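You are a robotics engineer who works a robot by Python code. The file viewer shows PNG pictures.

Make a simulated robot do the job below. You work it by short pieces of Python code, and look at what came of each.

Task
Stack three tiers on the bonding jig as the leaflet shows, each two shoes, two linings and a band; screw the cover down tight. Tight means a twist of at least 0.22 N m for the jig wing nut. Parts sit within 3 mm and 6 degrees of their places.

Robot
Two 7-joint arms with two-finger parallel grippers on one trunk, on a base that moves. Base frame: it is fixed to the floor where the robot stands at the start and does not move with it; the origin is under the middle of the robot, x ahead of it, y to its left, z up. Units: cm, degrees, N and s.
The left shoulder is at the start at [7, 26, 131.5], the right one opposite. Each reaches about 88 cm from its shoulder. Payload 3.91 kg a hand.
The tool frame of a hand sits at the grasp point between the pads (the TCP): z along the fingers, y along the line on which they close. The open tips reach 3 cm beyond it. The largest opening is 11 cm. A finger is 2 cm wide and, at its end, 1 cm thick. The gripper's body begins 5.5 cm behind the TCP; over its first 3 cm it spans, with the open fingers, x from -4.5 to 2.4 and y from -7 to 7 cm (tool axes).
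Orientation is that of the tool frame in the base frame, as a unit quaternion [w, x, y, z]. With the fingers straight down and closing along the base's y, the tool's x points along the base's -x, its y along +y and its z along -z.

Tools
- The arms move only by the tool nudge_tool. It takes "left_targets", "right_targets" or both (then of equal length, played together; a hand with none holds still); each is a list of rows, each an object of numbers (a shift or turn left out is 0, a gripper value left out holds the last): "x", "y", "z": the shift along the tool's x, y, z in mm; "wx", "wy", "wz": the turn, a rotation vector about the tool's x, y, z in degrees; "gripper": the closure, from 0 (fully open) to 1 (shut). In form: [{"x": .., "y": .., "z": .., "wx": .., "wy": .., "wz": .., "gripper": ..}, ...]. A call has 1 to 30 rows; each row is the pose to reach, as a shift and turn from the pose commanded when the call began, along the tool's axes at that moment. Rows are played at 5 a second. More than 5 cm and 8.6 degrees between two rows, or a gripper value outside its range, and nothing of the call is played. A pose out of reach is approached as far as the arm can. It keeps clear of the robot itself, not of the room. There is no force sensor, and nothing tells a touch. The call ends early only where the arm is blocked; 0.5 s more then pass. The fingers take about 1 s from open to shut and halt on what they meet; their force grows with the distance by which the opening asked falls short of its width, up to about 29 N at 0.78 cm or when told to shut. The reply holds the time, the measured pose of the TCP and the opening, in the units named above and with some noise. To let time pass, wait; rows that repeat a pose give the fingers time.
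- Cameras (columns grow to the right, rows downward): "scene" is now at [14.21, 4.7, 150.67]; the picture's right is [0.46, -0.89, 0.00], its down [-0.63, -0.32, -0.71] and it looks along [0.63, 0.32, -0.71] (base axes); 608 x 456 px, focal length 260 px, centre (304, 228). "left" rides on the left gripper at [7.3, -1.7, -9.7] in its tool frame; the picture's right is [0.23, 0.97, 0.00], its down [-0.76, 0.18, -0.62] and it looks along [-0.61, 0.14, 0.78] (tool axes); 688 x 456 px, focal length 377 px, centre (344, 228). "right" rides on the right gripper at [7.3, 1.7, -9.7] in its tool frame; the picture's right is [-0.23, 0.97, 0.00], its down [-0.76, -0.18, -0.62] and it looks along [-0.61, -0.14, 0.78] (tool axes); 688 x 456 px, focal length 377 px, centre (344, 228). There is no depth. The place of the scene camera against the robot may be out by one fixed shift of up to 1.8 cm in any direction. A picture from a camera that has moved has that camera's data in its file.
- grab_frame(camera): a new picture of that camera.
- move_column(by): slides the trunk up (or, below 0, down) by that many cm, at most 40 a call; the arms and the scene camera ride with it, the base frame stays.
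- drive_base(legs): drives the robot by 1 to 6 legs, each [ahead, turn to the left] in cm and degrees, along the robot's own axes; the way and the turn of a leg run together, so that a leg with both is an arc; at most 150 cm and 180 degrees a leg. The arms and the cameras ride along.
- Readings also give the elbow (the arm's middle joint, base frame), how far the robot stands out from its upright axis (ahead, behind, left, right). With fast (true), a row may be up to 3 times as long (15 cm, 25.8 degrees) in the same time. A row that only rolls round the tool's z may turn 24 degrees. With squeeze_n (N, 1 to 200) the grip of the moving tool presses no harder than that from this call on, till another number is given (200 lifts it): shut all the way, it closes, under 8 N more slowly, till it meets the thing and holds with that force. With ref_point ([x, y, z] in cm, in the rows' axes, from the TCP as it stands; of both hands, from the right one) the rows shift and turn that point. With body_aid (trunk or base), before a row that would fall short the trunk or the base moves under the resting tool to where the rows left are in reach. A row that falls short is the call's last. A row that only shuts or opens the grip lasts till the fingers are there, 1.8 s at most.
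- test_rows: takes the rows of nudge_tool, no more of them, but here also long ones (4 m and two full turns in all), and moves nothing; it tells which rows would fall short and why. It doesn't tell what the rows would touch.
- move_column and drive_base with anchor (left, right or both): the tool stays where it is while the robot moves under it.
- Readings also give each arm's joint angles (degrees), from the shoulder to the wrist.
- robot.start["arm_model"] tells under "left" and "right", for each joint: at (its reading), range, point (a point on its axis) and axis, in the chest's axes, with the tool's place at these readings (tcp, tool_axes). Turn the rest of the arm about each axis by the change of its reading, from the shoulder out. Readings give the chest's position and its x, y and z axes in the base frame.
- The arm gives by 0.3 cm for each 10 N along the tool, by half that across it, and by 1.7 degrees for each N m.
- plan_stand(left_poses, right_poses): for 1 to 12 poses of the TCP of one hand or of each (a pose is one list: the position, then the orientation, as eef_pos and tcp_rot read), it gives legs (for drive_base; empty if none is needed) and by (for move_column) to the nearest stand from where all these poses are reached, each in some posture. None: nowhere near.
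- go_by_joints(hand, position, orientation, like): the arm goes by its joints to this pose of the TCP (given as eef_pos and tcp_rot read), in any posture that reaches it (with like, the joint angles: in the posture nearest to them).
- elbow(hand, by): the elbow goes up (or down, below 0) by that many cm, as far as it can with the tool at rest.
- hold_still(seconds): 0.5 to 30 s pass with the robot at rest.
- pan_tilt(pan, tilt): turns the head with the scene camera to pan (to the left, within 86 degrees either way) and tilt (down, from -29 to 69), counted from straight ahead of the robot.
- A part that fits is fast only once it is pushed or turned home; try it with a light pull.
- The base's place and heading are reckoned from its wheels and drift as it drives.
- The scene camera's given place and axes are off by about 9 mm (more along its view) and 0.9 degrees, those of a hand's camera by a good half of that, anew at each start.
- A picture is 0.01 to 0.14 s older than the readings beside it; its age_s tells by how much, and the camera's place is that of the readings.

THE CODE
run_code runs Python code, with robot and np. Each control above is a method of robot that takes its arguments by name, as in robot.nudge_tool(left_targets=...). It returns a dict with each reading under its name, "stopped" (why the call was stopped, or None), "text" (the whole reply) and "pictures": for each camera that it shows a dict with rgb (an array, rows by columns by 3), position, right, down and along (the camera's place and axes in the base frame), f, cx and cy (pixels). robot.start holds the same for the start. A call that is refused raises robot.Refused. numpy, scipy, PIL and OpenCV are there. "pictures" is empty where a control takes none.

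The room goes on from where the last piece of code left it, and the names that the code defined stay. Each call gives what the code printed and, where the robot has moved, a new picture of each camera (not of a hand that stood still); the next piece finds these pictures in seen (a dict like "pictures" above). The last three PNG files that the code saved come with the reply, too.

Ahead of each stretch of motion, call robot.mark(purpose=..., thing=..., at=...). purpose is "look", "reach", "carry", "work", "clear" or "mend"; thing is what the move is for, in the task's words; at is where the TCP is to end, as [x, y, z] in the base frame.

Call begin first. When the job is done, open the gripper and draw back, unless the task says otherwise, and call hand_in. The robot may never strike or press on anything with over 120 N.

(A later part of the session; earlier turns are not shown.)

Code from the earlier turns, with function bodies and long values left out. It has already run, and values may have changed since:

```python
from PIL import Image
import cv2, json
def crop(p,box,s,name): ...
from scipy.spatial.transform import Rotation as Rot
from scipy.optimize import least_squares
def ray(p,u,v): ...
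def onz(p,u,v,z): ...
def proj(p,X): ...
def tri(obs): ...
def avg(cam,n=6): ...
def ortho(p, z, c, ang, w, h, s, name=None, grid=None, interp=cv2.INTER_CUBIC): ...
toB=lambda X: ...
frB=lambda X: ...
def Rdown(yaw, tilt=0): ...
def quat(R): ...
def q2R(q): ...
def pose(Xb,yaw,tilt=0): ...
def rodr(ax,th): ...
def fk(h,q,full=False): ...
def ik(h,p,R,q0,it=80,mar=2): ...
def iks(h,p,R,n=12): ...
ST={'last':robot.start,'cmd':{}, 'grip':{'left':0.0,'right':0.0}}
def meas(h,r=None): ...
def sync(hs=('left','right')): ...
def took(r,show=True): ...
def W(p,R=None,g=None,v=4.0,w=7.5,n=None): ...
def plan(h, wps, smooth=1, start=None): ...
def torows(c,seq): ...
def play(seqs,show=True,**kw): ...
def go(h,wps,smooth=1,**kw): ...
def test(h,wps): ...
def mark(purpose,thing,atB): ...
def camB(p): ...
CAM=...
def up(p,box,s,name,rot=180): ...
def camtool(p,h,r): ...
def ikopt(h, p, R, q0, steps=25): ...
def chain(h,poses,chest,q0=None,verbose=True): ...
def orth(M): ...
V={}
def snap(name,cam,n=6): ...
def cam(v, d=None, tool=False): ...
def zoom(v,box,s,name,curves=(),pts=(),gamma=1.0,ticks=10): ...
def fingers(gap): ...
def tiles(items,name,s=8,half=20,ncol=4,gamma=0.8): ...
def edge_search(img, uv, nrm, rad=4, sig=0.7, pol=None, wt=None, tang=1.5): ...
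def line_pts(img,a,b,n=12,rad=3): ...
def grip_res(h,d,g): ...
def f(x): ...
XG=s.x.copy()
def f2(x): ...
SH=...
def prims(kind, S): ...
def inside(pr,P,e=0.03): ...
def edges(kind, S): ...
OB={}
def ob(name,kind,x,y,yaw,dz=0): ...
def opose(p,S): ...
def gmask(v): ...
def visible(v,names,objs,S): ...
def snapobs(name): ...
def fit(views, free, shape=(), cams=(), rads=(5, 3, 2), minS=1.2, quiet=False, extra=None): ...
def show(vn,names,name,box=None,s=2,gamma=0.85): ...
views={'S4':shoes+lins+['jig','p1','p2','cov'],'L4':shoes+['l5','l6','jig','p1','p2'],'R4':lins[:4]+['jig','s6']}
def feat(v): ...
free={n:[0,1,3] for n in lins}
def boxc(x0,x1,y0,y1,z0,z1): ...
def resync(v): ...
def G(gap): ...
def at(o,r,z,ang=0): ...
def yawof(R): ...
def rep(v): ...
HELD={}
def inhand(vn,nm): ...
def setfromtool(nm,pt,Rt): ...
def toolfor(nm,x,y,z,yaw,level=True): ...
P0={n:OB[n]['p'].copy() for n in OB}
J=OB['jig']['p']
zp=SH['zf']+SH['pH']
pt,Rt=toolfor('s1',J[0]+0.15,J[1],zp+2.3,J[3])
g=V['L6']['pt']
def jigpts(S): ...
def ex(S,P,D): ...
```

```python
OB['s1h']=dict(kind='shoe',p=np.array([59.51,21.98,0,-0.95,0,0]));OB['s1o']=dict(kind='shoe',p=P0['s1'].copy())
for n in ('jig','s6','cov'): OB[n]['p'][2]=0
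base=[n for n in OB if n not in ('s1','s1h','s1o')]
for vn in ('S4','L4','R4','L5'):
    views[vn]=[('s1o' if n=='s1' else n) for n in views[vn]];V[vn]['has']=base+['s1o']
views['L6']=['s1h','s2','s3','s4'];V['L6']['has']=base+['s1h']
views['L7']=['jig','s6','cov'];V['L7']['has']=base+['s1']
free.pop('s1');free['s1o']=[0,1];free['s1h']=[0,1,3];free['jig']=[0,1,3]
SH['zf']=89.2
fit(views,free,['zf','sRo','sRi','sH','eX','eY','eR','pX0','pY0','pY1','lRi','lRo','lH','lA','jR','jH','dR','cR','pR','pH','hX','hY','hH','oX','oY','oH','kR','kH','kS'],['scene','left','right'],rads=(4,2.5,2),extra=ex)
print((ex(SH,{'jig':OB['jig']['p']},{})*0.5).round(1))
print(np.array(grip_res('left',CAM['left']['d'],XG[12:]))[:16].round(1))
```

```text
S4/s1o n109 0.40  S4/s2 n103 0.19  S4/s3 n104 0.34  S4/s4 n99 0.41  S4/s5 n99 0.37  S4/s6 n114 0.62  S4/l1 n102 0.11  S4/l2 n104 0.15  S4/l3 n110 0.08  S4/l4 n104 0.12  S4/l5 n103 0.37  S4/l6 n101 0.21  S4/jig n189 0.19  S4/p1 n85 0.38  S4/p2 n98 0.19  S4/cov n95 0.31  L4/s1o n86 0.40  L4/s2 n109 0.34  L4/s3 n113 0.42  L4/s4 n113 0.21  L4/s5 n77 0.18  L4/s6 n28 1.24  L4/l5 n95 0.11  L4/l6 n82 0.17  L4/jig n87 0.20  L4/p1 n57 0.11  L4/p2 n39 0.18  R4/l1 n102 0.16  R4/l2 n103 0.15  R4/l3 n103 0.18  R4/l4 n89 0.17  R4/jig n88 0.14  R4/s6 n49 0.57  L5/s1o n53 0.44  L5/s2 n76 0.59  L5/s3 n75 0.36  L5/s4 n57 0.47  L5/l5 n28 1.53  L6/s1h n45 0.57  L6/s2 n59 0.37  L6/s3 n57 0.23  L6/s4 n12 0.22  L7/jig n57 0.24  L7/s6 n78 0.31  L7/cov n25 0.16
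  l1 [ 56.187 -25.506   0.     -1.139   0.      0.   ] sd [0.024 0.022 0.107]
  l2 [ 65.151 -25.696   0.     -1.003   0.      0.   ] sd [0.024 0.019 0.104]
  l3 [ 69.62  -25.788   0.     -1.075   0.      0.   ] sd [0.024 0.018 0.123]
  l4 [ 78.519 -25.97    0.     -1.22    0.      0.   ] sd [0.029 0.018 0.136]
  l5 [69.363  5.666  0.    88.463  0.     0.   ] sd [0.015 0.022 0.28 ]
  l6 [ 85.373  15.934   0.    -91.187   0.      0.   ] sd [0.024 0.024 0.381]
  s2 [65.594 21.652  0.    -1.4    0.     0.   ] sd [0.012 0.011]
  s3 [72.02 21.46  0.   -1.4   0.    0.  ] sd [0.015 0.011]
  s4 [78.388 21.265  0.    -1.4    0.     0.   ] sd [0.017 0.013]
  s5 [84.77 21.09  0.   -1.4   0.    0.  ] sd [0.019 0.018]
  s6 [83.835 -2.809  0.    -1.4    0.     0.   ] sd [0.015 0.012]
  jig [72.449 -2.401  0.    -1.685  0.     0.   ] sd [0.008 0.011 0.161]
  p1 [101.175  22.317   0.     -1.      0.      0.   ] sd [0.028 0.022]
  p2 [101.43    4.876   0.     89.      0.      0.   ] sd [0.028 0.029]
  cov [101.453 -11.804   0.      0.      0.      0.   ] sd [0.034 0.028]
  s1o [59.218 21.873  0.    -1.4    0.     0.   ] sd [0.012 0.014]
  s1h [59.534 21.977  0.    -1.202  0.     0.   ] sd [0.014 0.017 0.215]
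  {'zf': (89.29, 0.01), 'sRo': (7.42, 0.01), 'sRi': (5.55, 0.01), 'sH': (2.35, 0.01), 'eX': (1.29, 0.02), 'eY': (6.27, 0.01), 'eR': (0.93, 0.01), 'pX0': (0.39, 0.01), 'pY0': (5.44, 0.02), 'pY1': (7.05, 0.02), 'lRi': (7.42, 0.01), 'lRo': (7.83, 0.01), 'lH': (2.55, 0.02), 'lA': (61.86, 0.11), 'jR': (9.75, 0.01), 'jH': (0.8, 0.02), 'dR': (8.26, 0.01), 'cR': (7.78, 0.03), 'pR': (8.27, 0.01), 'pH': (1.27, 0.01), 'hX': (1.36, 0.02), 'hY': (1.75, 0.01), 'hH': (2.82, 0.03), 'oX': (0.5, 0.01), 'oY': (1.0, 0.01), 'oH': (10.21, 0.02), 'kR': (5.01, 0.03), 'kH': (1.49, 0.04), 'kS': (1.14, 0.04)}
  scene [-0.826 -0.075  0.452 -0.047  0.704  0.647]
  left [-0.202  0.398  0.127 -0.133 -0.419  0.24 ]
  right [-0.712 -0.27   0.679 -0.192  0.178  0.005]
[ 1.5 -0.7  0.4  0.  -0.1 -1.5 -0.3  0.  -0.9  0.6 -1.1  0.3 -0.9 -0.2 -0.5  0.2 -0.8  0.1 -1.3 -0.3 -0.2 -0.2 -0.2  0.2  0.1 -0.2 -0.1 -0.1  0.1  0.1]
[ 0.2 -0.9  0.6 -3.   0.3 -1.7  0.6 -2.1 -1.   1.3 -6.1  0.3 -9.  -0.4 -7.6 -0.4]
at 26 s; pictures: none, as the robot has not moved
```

```python
def cam(v,d=None,tool=False,e=None):
    c=CAM[v['cam']];d=c['d'] if d is None else d;dR=Rot.from_rotvec(np.radians(d[3:6])).as_matrix()
    if v['cam']=='scene': p=v['p0']+v['R0']@d[:3];R=v['R0']@dR
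    else:
        p=c['t']+d[:3];R=c['R']@dR
        if not tool:
            pt,Rt=vpose(v,e);p=pt+Rt@p;R=Rt@R
    return dict(position=p,right=R[:,0],down=R[:,1],along=R[:,2],f=v['f'],cx=v['cx']-0.5,cy=v['cy']-0.5,rgb=v['rgb'])
def vpose(v,e=None):
    e=v.get('e',np.zeros(6)) if e is None else e
    return v['pt']+e[:3],Rot.from_rotvec(np.radians(e[3:])).as_matrix()@v['Rt']
def fit(views,free,shape=(),cams=(),rads=(5,3,2),minS=1.2,quiet=False,extra=None,ve=(),vs=(0.1,0.1)):
    keys=[(n,i) for n,ii in free.items() for i in ii];n1=len(keys);n2=n1+len(shape);n3=n2+6*len(cams)
    def unpack(x):
        S=dict(SH);S.update(zip(shape,x[n1:]));P={n:OB[n]['p'].copy() for n in OB}
        for (n,i),val in zip(keys,x): P[n][i]=val
        D={c:x[n2+6*k:][:6] for k,c in enumerate(cams)};D.update({c:x[n3+6*k:][:6] for k,c in enumerate(ve)})
        return S,P,D
    for rad in rads:
        M=[]
        for vn,names in views.items():
            v=V[vn];c=cam(v);objs={k:OB[k] for k in v.get('has',OB) if k in OB};objs.update({k:OB[k] for k in names});vis=visible(v,names,objs,SH)
            for nm in names:
                i=vis[nm]
                if not len(i): continue
                E=edges(OB[nm]['kind'],SH)[i];t,R=opose(OB[nm]['p'],SH);P=E[:,:3]@R.T+t;uv=proj(c,P);tg=proj(c,P+0.01*E[:,3:6]@R.T)-uv
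                tg/=np.linalg.norm(tg,axis=1)[:,None]+1e-9;nr=np.c_[-tg[:,1],tg[:,0]]
                off,st=edge_search(feat(v),uv,nr,rad*(0.6 if v['cam']=='scene' else 1)+0.2,tang=0.7 if v['cam']=='scene' else 1.2)
                k=st>minS;M.append((vn,nm,i[k],uv[k]+off[k,None]*nr[k],nr[k]))
        x0=np.r_[[OB[n]['p'][i] for n,i in keys],[SH[s] for s in shape],np.ravel([CAM[c]['d'] for c in cams]),np.ravel([V[c].get('e',np.zeros(6)) for c in ve])]
        E0={OB[nm]['kind']:edges(OB[nm]['kind'],SH)[:,:3] for _,nm,_,_,_ in M};cache={};fs=max(1,rad/2.5)
        rob=lambda r:np.sign(r)*fs*np.sqrt(np.log1p((r/fs)**2))
        def res(x,split=False):
            S,P,D=unpack(x);CC={};out=[];key=tuple(x[n1:n2])
            if key not in cache: cache[key]={kd:edges(kd,S)[:,:3] for kd in E0} if shape else E0
            EE=cache[key]
            for vn,nm,i,uv,nr in M:
                if vn not in CC: CC[vn]=cam(V[vn],D.get(V[vn]['cam']),e=D.get(vn))
                t,R=opose(P[nm],S);out.append(np.sum((proj(CC[vn],EE[OB[nm]['kind']][i]@R.T+t)-uv)*nr,1)/0.5)
            if split: return out
            out=[rob(np.concatenate(out))*0.6];out.append((x-x0)*0.3)
            for c in cams:
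                if c=='scene': out.append(D[c]/[1,1,1,.7,.7,.7])
                else: out.append(np.array(grip_res(c,D[c],XG[12:]))*1.0)
            for c in ve: out.append(D[c]/np.repeat(vs,3))
            if extra: out.append(extra(S,P,D))
            return np.concatenate(out)
        s=least_squares(res,x0,max_nfev=15)
        S,P,D=unpack(s.x);SH.update(S)
        for n in free: OB[n]['p']=P[n]
        for c in cams: CAM[c]['d']=D[c].copy()
        for c in ve: V[c]['e']=D[c].copy()
    if not quiet:
        rr=res(s.x,True);print('  '.join('%s/%s n%d %.2f'%(m[0],m[1],len(r),0.5*np.median(np.abs(r))) for m,r in zip(M,rr) if len(r)))
        sd=np.sqrt(np.diag(np.linalg.inv(s.jac.T@s.jac)))
        for n in free: print(' ',n,OB[n]['p'],'sd',np.array([sd[k] for k,(a,b) in enumerate(keys) if a==n]))
        if shape: print(' ',{k:(round(float(SH[k]),2),round(float(sd[n1+j]),2)) for j,k in enumerate(shape)})
        for c in cams: print(' ',c,CAM[c]['d'])
        for c in ve: print(' ',c,V[c]['e'])
def ex(S,P,D):
    t,R=opose(P['jig'],S);c=cam(V['L7'],D.get('left'),e=D.get('L7'));jp=jigpts(S)
    return ((proj(c,np.array([a for a,b in jp])@R.T+t)-[b for a,b in jp])/0.7).ravel()
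CAM['left']['d']=XG[:6].copy();CAM['right']['d']=XG[6:12].copy()
print(robot.grab_frame(camera='left')['pictures']['left']['age_s'],robot.grab_frame(camera='left')['pictures']['left']['age_s'])
shp=['zf','sRo','sRi','sH','eX','eY','eR','pX0','pY0','pY1','lRi','lRo','lH','lA','jR','jH','dR','cR','pR','pH','hX','hY','hH','oX','oY','oH','kR','kH','kS']
fit(views,free,shp,['scene'],rads=(5,3,2),extra=ex,ve=['L4','R4','L5','L6','L7'],vs=(0.1,0.15))
```

```text
0.089 0.089
S4/s1o n109 0.39  S4/s2 n103 0.30  S4/s3 n103 0.40  S4/s4 n98 0.46  S4/s5 n98 0.44  S4/s6 n112 0.45  S4/l1 n102 0.13  S4/l2 n104 0.13  S4/l3 n110 0.09  S4/l4 n104 0.12  S4/l5 n103 0.37  S4/l6 n101 0.21  S4/jig n189 0.19  S4/p1 n85 0.25  S4/p2 n99 0.15  S4/cov n93 0.24  L4/s1o n87 0.43  L4/s2 n109 0.37  L4/s3 n113 0.27  L4/s4 n112 0.21  L4/s5 n83 0.18  L4/s6 n29 0.42  L4/l5 n95 0.11  L4/l6 n82 0.15  L4/jig n87 0.19  L4/p1 n59 0.11  L4/p2 n39 0.12  R4/l1 n102 0.15  R4/l2 n103 0.12  R4/l3 n104 0.14  R4/l4 n94 0.15  R4/jig n86 0.21  R4/s6 n48 0.71  L5/s1o n52 0.26  L5/s2 n76 0.22  L5/s3 n76 0.17  L5/s4 n53 0.32  L5/l5 n28 2.05  L6/s1h n46 0.54  L6/s2 n63 0.18  L6/s3 n58 0.24  L6/s4 n12 0.20  L7/jig n56 0.45  L7/s6 n79 0.16  L7/cov n25 0.10
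  l1 [ 56.186 -25.491   0.     -1.266   0.      0.   ] sd [0.069 0.079 0.176]
  l2 [ 65.175 -25.691   0.     -1.145   0.      0.   ] sd [0.065 0.077 0.172]
  l3 [ 69.667 -25.789   0.     -1.158   0.      0.   ] sd [0.066 0.077 0.201]
  l4 [ 78.629 -25.99    0.     -1.217   0.      0.   ] sd [0.072 0.078 0.231]
  l5 [69.414  5.68   0.    88.529  0.     0.   ] sd [0.051 0.055 0.385]
  l6 [ 85.469  15.992   0.    -91.149   0.      0.   ] sd [0.064 0.061 0.496]
  s2 [65.6  21.67  0.   -1.4   0.    0.  ] sd [0.051 0.05 ]
  s3 [72.051 21.486  0.    -1.4    0.     0.   ] sd [0.052 0.049]
  s4 [78.49  21.319  0.    -1.4    0.     0.   ] sd [0.057 0.051]
  s5 [84.951 21.148  0.    -1.4    0.     0.   ] sd [0.065 0.055]
  s6 [84.143 -2.705  0.    -1.4    0.     0.   ] sd [0.063 0.059]
  jig [72.532 -2.383  0.    -1.116  0.     0.   ] sd [0.052 0.056 0.192]
  p1 [101.437  22.424   0.     -1.      0.      0.   ] sd [0.093 0.064]
  p2 [101.649   4.93    0.     89.      0.      0.   ] sd [0.09  0.069]
  cov [101.833 -11.718   0.      0.      0.      0.   ] sd [0.093 0.08 ]
  s1o [59.167 21.871  0.    -1.4    0.     0.   ] sd [0.054 0.052]
  s1h [59.497 21.92   0.    -0.57   0.     0.   ] sd [0.055 0.055 0.336]
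  {'zf': (89.14, 0.06), 'sRo': (7.47, 0.02), 'sRi': (5.55, 0.01), 'sH': (2.32, 0.01), 'eX': (1.24, 0.03), 'eY': (6.26, 0.02), 'eR': (0.92, 0.02), 'pX0': (0.38, 0.02), 'pY0': (5.42, 0.02), 'pY1': (7.14, 0.03), 'lRi': (7.43, 0.02), 'lRo': (7.84, 0.02), 'lH': (2.58, 0.03), 'lA': (61.88, 0.17), 'jR': (9.78, 0.02), 'jH': (0.81, 0.04), 'dR': (8.3, 0.02), 'cR': (7.82, 0.04), 'pR': (8.31, 0.02), 'pH': (1.29, 0.03), 'hX': (1.38, 0.01), 'hY': (1.77, 0.01), 'hH': (2.9, 0.03), 'oX': (0.5, 0.01), 'oY': (0.99, 0.01), 'oH': (10.36, 0.04), 'kR': (5.01, 0.03), 'kH': (1.52, 0.06), 'kS': (1.17, 0.06)}
  scene [-0.75   0.29   0.513  0.248  0.617  0.622]
  L4 [-0.007 -0.038  0.168  0.034  0.103 -0.113]
  R4 [-0.092  0.011 -0.03  -0.209  0.087  0.127]
  L5 [-0.019 -0.029 -0.113 -0.102  0.037 -0.152]
  L6 [-0.002 -0.045 -0.087  0.025  0.045 -0.033]
  L7 [0.119 0.094 0.068 0.023 0.024 0.211]
at 26 s; pictures: none, as the robot has not moved
```

```python
def inhand(vn,nm,as_=None):
    pt,Rt=vpose(V[vn]);t,R=opose(OB[nm]['p'],SH);HELD[as_ or nm]=(Rt.T@(t-pt),Rt.T@R);print('in hand',nm,Rt.T@(t-pt))
def uncorr(v,pt,Rt):
    e=v.get('e',np.zeros(6));return pt-e[:3],Rot.from_rotvec(-np.radians(e[3:])).as_matrix()@Rt
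inhand('L6','s1h','s1');setfromtool('s1',*vpose(V['L7']));print(OB['s1']['p'])
J=OB['jig']['p'].copy();J[3]=-1.3;zp=SH['zf']+SH['pH']
pt,Rt=uncorr(V['L7'],*toolfor('s1',J[0]+0.1,J[1],zp+1.2,J[3]));print(pt,yawof(Rt),toB(ST['cmd']['left'][0]))
go('left',[W(pt,Rt,v=0.6),W(None,n=1)],smooth=1)
rep(snap('L8','left'));V['L8']['e']=V['L7']['e'].copy();setfromtool('s1',*vpose(V['L8']))
V['L8']['has']=base+['s1']
fit({'L8':['jig','s6','cov']},{},ve=['L8'],rads=(4,2));setfromtool('s1',*vpose(V['L8']));print(OB['s1']['p'])
show('L8',['s1','jig','s6','cov'],'b.png');
```

```text
in hand s1h [-0.018 -6.258  3.639]
[72.54  -2.339  3.63  -0.898  0.144 -0.192]
[78.774 -2.678 95.192] -92.39835740784336 [78.921 -2.539 96.473]
t 27.5 stopped None
  left B [78.78 -2.51 95.2 ] gap 2.26 err [0.006 0.168 0.008] [ 0.242 -0.145  0.16 ] q [102.0, -8.2, -119.4, 75.9, -62.0, 18.6, 83.8]
  right B [ 69.635 -33.401 111.9  ] gap 11.01 err [-0.079  0.041 -0.243] [-0.088  0.099  0.019] q [132.8, 44.4, -124.4, 119.9, -73.4, 24.1, 69.8]
  chest [ 24.669  -0.354 124.52 ]
L8 tool [78.755 -2.64  95.001] yaw -92.30 z [ 0.003 -0.005 -1.   ] | -cmd [-0.019  0.039 -0.191] [ 0.052 -0.256  0.098] | -meas [-0.025 -0.13  -0.199]
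L8/jig n50 0.33  L8/s6 n82 0.19  L8/cov n20 0.19
  L8 [-0.047  0.053  0.126 -0.028  0.122  0.111]
[72.457 -2.385  2.345 -1.302  0.001 -0.158]
at 28 s; pictures: scene, left, b.png
```

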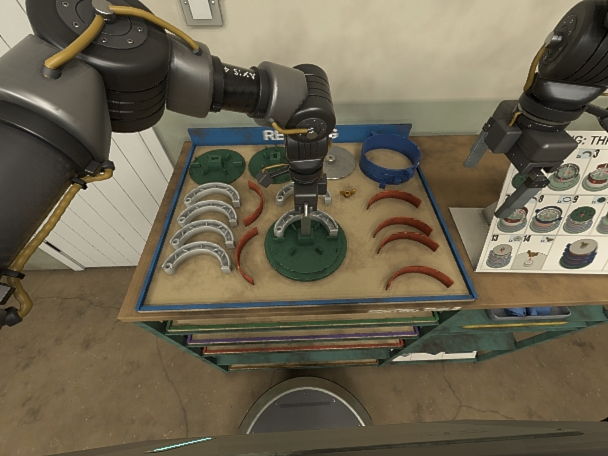

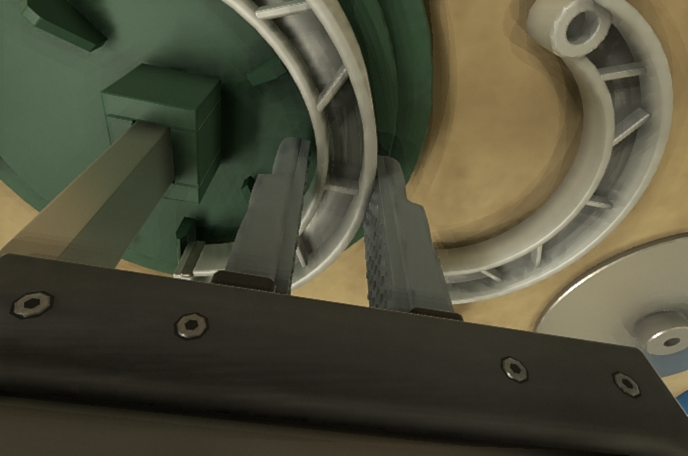

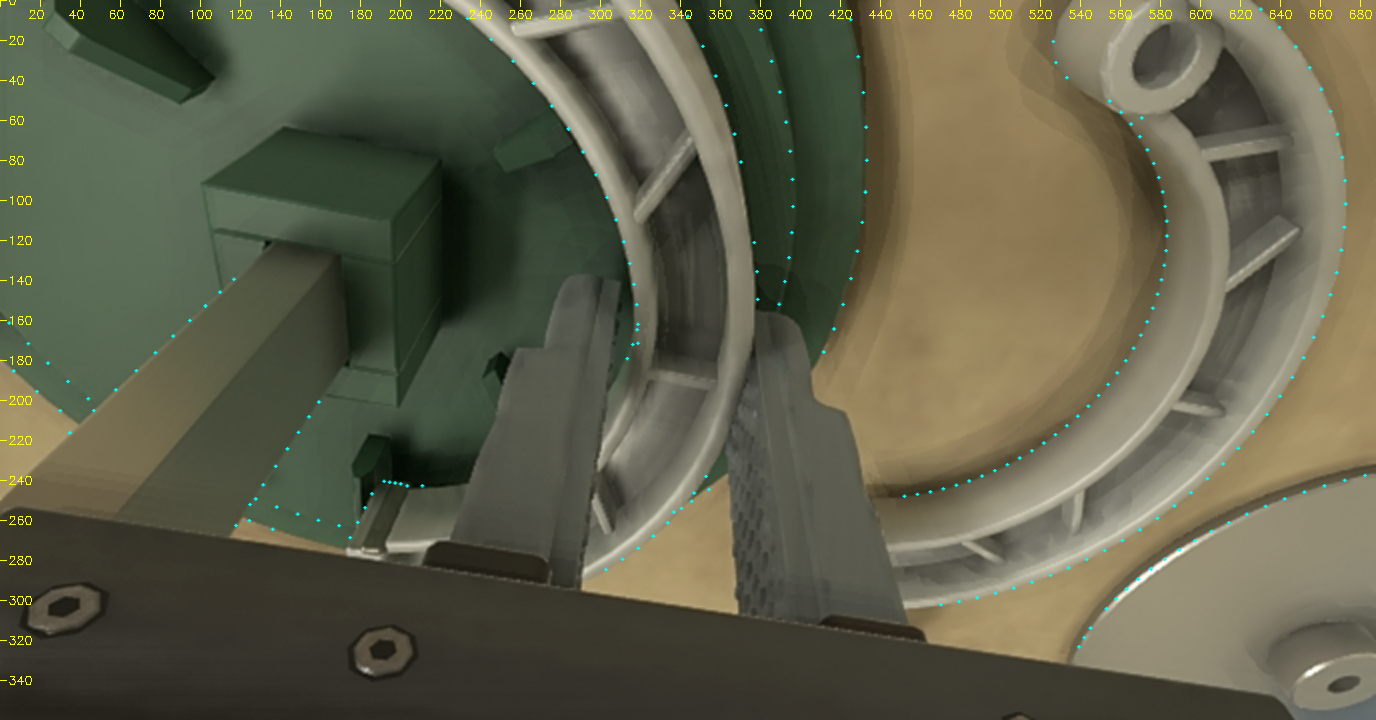

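```python
def rel(v,pt,Rt,h=None):
    # command that takes the tool from its seen pose to (pt,Rt)
    p0,R0=vpose(v);c=v['cmd'];return c[0]+pt-p0,Rt@R0.T@c[1]
pt,Rt=rel(V['L8'],*toolfor('s1',J[0]+0.05,J[1],zp-0.08,J[3]));print(pt,yawof(Rt))
go('left',[W(pt,Rt,v=0.5),W(None,n=1)],smooth=1)
rep(snap('L9','left'))
mark('clear','shoe',pt+[0,0,5])
go('left',[W(None,None,G(3.6),n=1)],smooth=0)
rep(snap('L10','left'))
for vn in ('L9','L10'):
    V[vn]['has']=base+['s1'];V[vn]['e']=V['L8']['e'].copy();OB['s1']['p']=np.array([J[0],J[1],SH['pH'],J[3],0,0])
    fit({vn:['jig','s6','cov','s1']},{'s1':[0,1,3]},ve=[vn],rads=(4,2));print(vpose(V[vn])[0])
show('L10',['s1','jig','s6','cov'],'b.png');
```

```text
[78.91  -2.676 94.044] -92.39607994074636
t 28.6 stopped None
  left B [78.884 -2.523 94.57 ] gap 2.26 err [-0.026  0.153  0.526] [ 0.122 -0.108 -0.002] q [101.1, -8.6, -119.9, 74.3, -61.8, 19.0, 82.7]
  right B [ 69.456 -33.409 112.   ] gap 11.01 err [-0.258  0.033 -0.143] [-0.122 -0.059  0.019] q [132.8, 44.4, -124.4, 120.0, -73.4, 24.1, 69.8]
  chest [ 24.382  -0.358 124.4  ]
L9 tool [78.803 -2.595 94.363] yaw -92.43 z [-0.001 -0.003 -1.   ] | -cmd [-0.107  0.081  0.319] [ 0.152 -0.192 -0.032] | -meas [-0.081 -0.072 -0.207]
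t 29.4 stopped None
  left B [78.834 -2.709 94.05 ] gap 3.57 err [-0.076 -0.033  0.006] [ 0.122 -0.108 -0.002] q [100.7, -8.7, -120.1, 74.3, -61.7, 18.6, 82.8]
  right B [ 69.701 -33.375 111.93 ] gap 11.01 err [-0.013  0.067 -0.213] [-0.122 -0.059  0.019] q [132.9, 44.4, -124.4, 119.9, -73.5, 24.2, 69.8]
  chest [ 24.627  -0.325 124.49 ]
L10 tool [78.905 -2.512 93.964] yaw -92.33 z [-0.002 -0.004 -1.   ] | -cmd [-0.005  0.164 -0.08 ] [ 0.125 -0.107  0.07 ] | -meas [ 0.071  0.197 -0.086]
L9/jig n49 0.66  L9/s6 n76 0.20  L9/cov n18 0.14  L9/s1 n42 0.38
  s1 [72.427 -2.444  1.294 -0.732  0.     0.   ] sd [0.014 0.022 0.34 ]
  L9 [-0.039 -0.025  0.032 -0.054  0.093  0.101]
[78.763 -2.62  94.395]
L10/jig n43 0.66  L10/s6 n66 0.20  L10/cov n15 0.21  L10/s1 n50 0.67
  s1 [72.496 -2.516  1.294 -1.218  0.     0.   ] sd [0.014 0.02  3.333]
  L10 [-0.078 -0.132 -0.063 -0.013  0.029  0.083]
[78.827 -2.643 93.902]
at 29 s; pictures: scene, left, b.png
```

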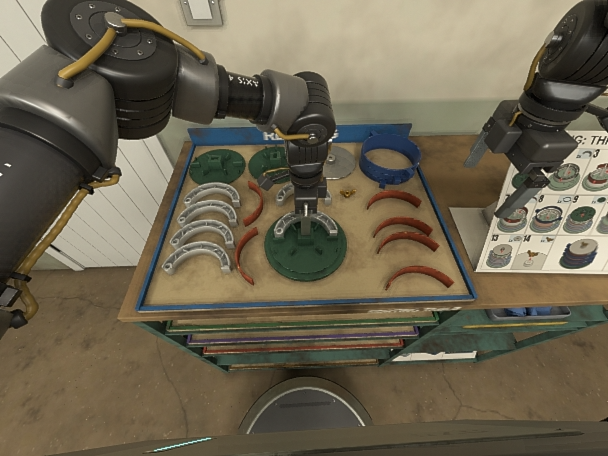

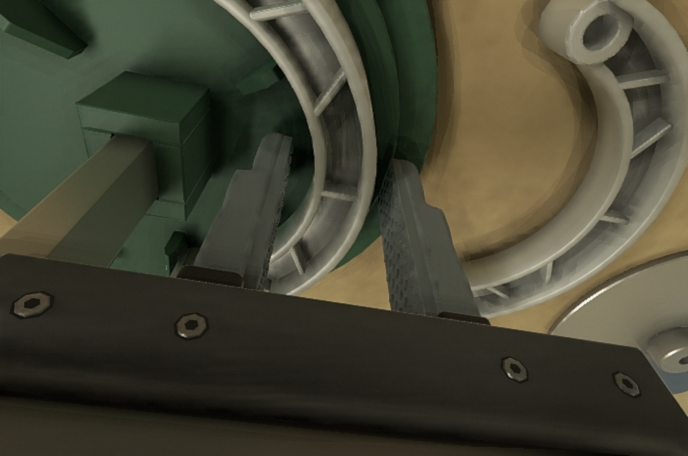

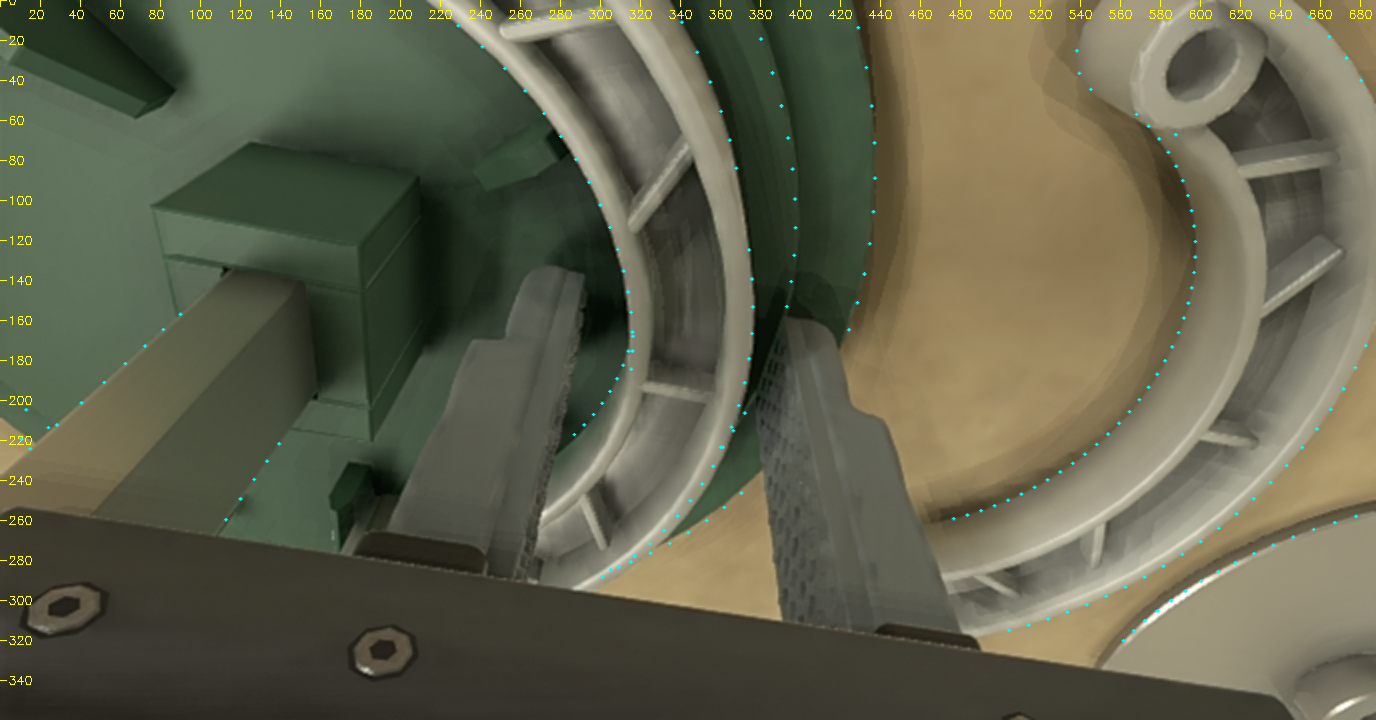

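```python
snap('S10','scene',10);V['S10']['has']=base+['s1']
m=np.zeros((456,608),np.uint8);cv2.rectangle(m,(288,60),(330,218),1,-1);V['S10']['mask']=m
fit({'L10':['jig','s6','cov','s1'],'S10':['s1','jig']},{'s1':[0,1,2,3],'jig':[0,1]},ve=['L10'],rads=(4,2))
show('S10',['s1','jig'],'a.png',(255,185,355,290),11)
zoom(V['L9'],(140,200,260,295),8,'b.png',gamma=0.55);zoom(V['L10'],(140,200,260,295),8,'c.png',gamma=0.55);
```

```text
L10/jig n42 0.48  L10/s6 n65 0.17  L10/cov n15 0.12  L10/s1 n48 0.29  S10/s1 n76 0.48  S10/jig n142 0.17
  s1 [72.408 -2.405  1.75  -5.186  0.     0.   ] sd [0.024 0.026 0.049 0.446]
  jig [72.481 -2.357  0.    -1.116  0.     0.   ] sd [0.019 0.018]
  L10 [-0.132 -0.115 -0.005  0.013  0.072  0.054]
at 29 s; pictures: a.png, b.png, c.png
```

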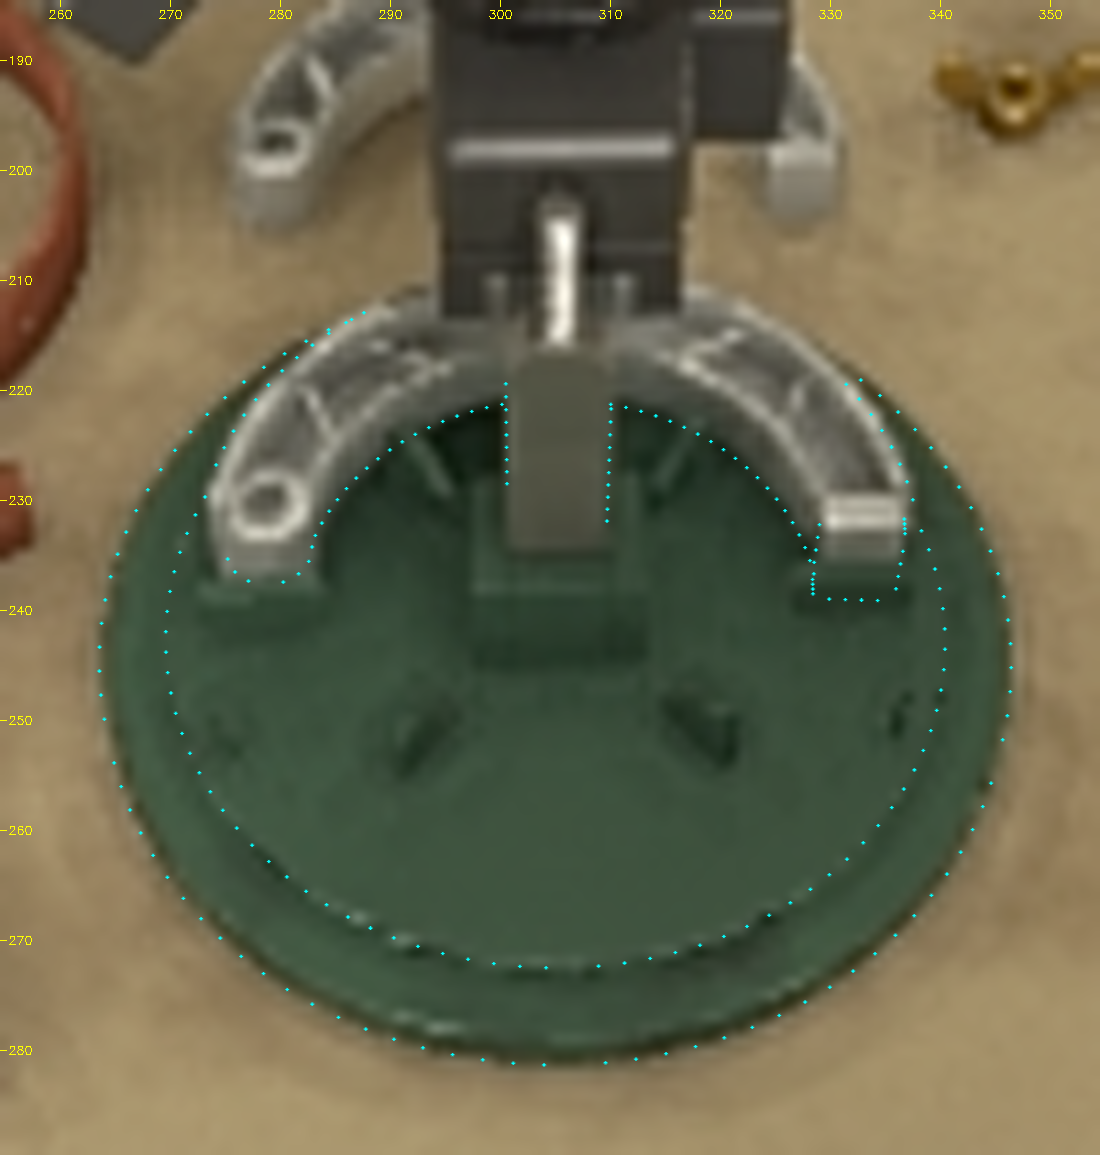

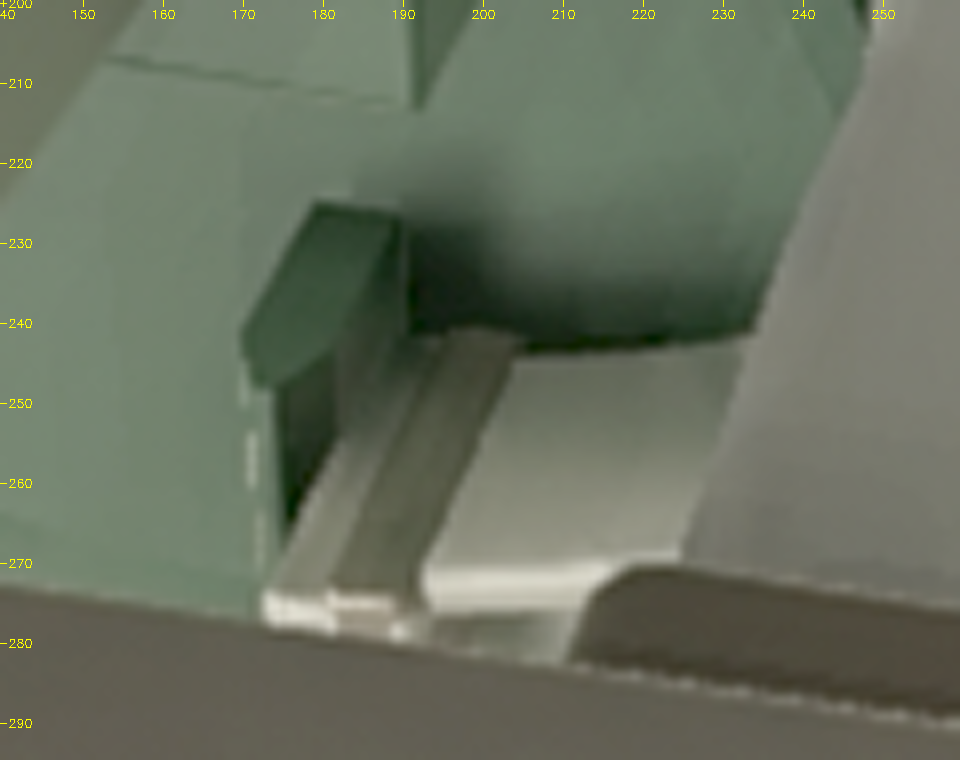

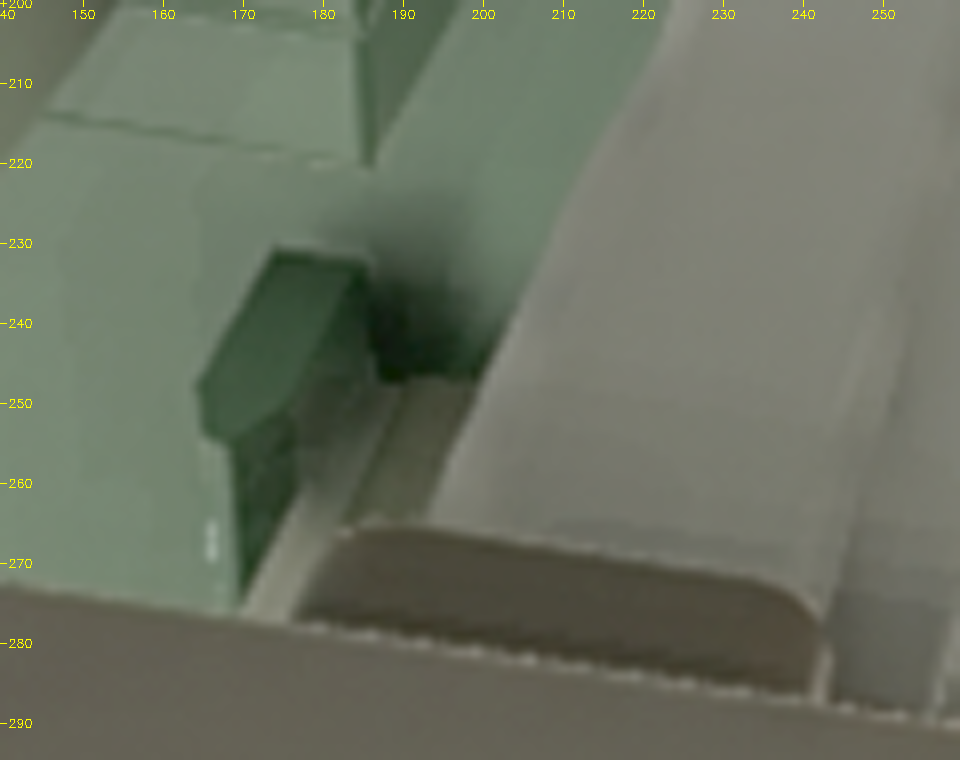

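```python
OB['jig']['p'][:2]=J[:2];OB['s1']['p'][3]=-1.3
fit({'L10':['jig','s6','cov','s1']},{'s1':[0,1,2,4,5]},ve=['L10'],rads=(4,2))
a=zoom(V['L10'],(0,0,110,75),7,None,gamma=0.5);b=zoom(V['L8'],(0,0,110,75),7,None,gamma=0.5);c=zoom(V['L10'],(210,35,320,110),7,None,gamma=0.45);d=zoom(V['L9'],(210,35,320,110),7,None,gamma=0.45)
Image.fromarray(np.vstack([np.hstack([a,b]),np.hstack([c,d])])).save('a.png')
zoom(V['R4'],(320,250,440,310),12,'b.png',gamma=0.55);zoom(V['L4'],(520,90,688,250),8,'c.png',gamma=0.55);
```

```text
L10/jig n42 0.67  L10/s6 n65 0.20  L10/cov n15 0.13  L10/s1 n49 0.22
  s1 [72.466 -2.467  1.605 -1.3   -1.317  0.225] sd [0.017 0.03  0.069 0.3   0.365]
  L10 [-0.08  -0.139 -0.067 -0.02   0.022  0.048]
at 29 s; pictures: a.png, b.png, c.png
```

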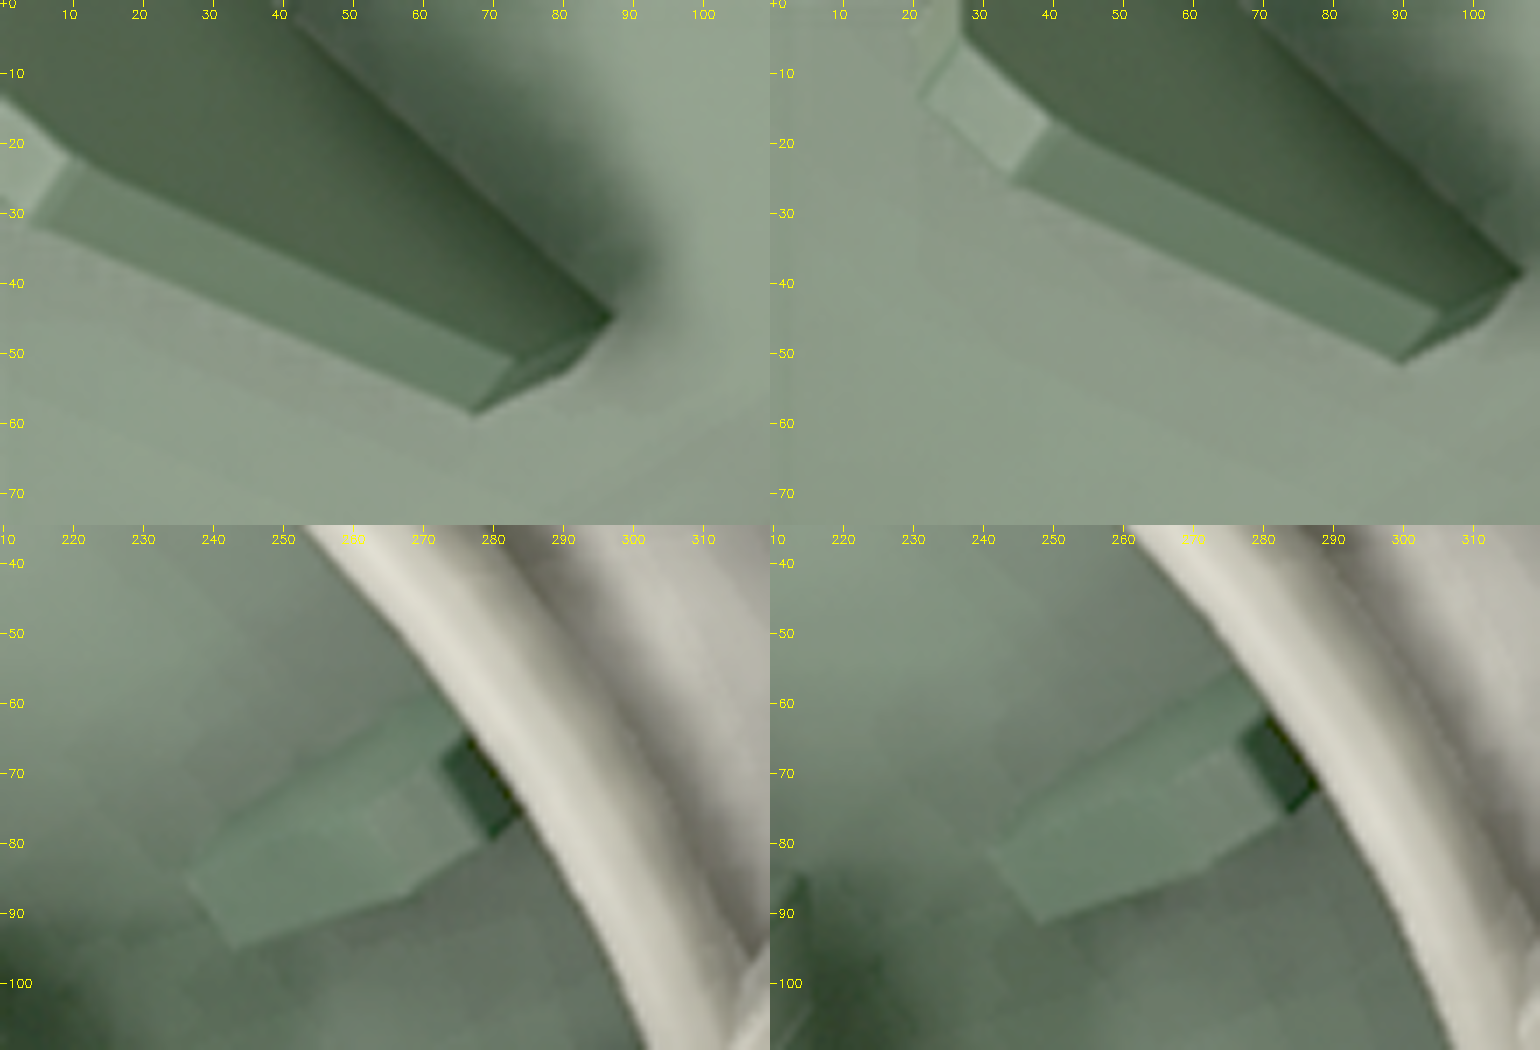

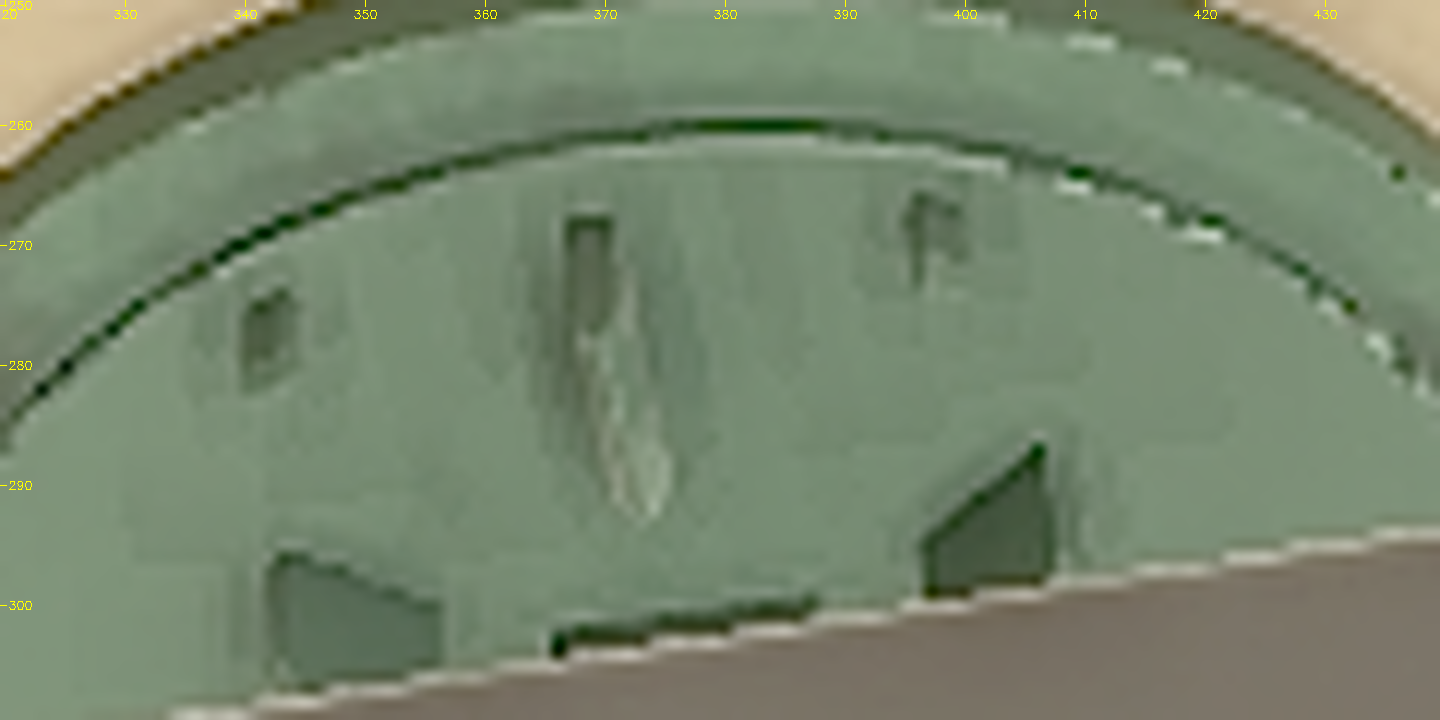

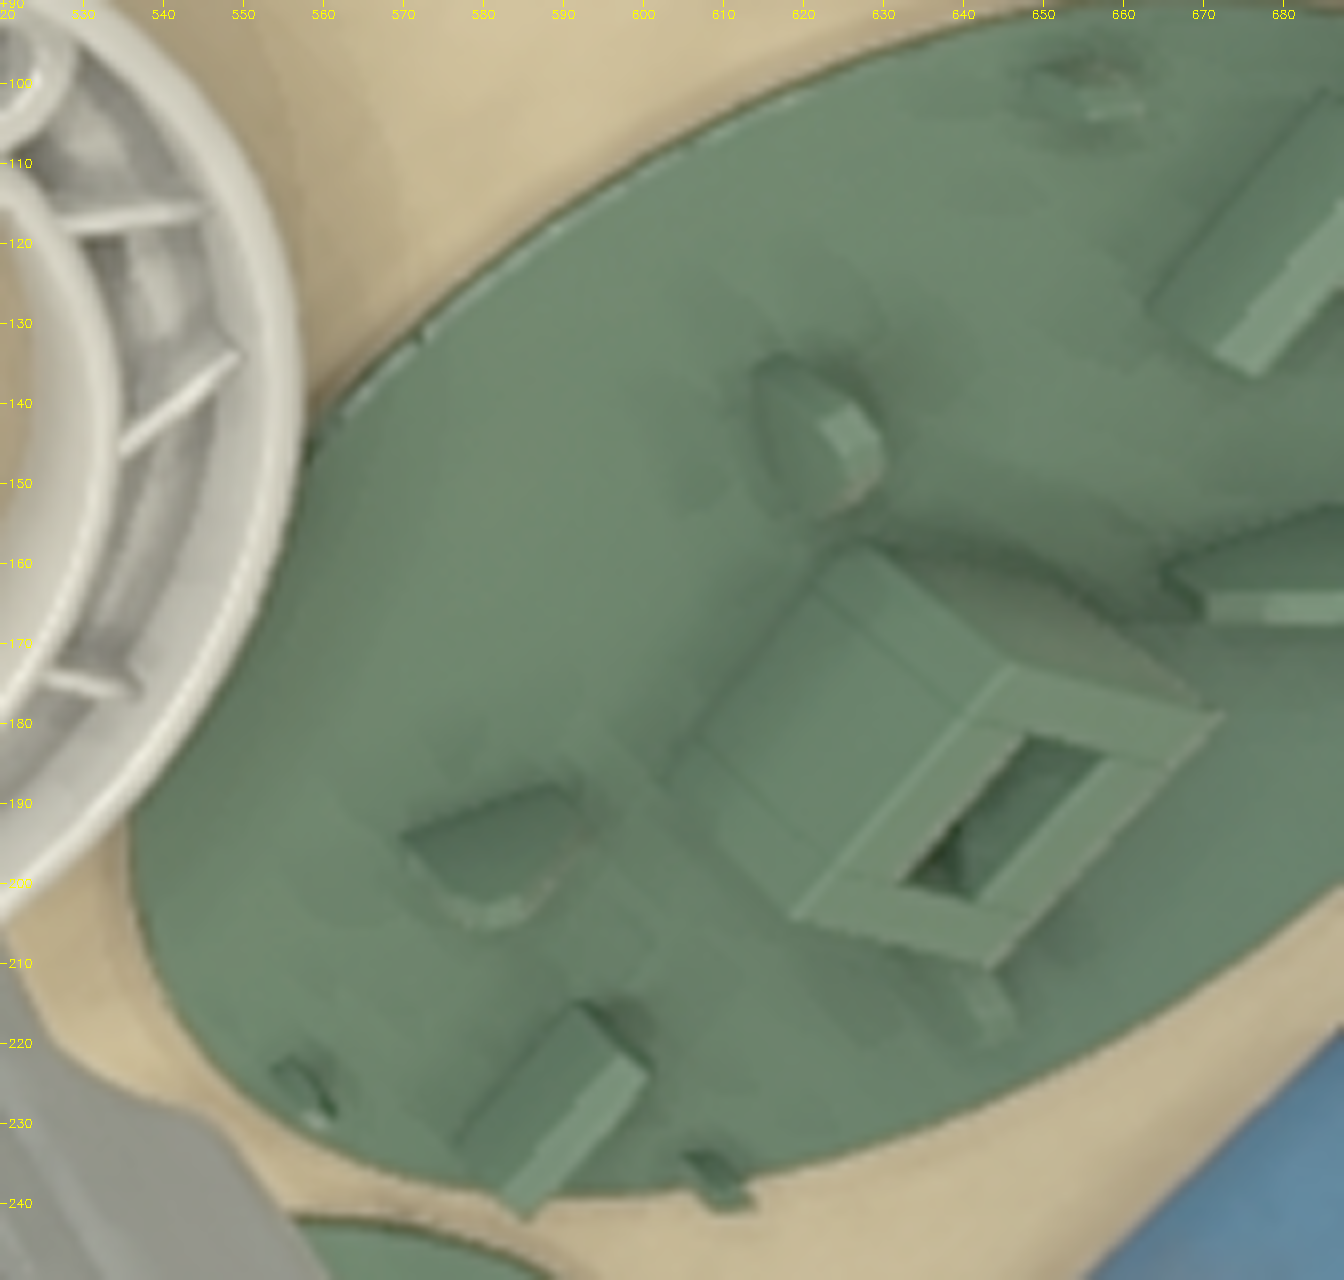

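```python
c=toB(ST['cmd']['left'][0]);print(c)
mark('mend','shoe',c+[0.2,0,-0.5])
go('left',[W(None,None,1.0,n=1)],smooth=0)
go('left',[W(c+[0.22,0.05,0.1],None,n=1),W(c+[0.22,0.05,-0.55],n=2),W(None,n=1)],smooth=0)
rep(snap('L11','left'));vn='L11'
V[vn]['has']=base+['s1'];V[vn]['e']=np.zeros(6);OB['s1']['p']=np.array([J[0]+0.1,J[1],SH['pH']+0.1,J[3],0,0])
fit({vn:['jig','s6','cov','s1']},{'s1':[0,1,2,3]},ve=[vn],rads=(5,3,2));print(vpose(V[vn])[0])
show(vn,['s1','jig','s6','cov'],'b.png');zoom(V[vn],(130,200,250,295),8,'c.png',gamma=0.55);
```

```text
[78.91  -2.676 94.044]
t 30.1 stopped None
  left B [78.856 -2.708 94.05 ] gap 2.26 err [-0.054 -0.032  0.006] [ 0.219 -0.048 -0.002] q [100.7, -8.7, -120.1, 74.3, -61.7, 18.6, 82.8]
  right B [ 69.718 -33.361 111.92 ] gap 11.01 err [ 0.004  0.081 -0.223] [-0.122 -0.059  0.019] q [132.9, 44.4, -124.4, 119.9, -73.4, 24.1, 69.8]
  chest [ 24.649  -0.324 124.5  ]
t 31.0 stopped None
  left B [79.152 -2.609 93.99 ] gap 2.25 err [0.022 0.017 0.496] [ 0.122 -0.108 -0.002] q [100.5, -8.8, -120.3, 73.3, -61.6, 19.0, 82.1]
  right B [ 69.398 -33.416 112.02 ] gap 11.01 err [-0.316  0.026 -0.123] [-0.122 -0.059  0.019] q [132.8, 44.4, -124.4, 119.9, -73.4, 24.1, 69.8]
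  chest [ 24.372  -0.43  124.53 ]
L11 tool [78.989 -2.602 93.965] yaw -92.40 z [-0.001 -0.004 -1.   ] | -cmd [-0.141  0.024  0.471] [ 0.135 -0.183  0.   ] | -meas [-0.162  0.007 -0.025]
L11/jig n36 0.43  L11/s6 n71 0.22  L11/cov n16 0.12  L11/s1 n44 0.61
  s1 [72.757 -2.306  1.716 -0.14   0.     0.   ] sd [0.018 0.044 0.064 0.415]
  L11 [ 0.057  0.024 -0.036  0.006  0.018  0.052]
[79.046 -2.578 93.929]
at 31 s; pictures: scene, left, b.png, c.png
```

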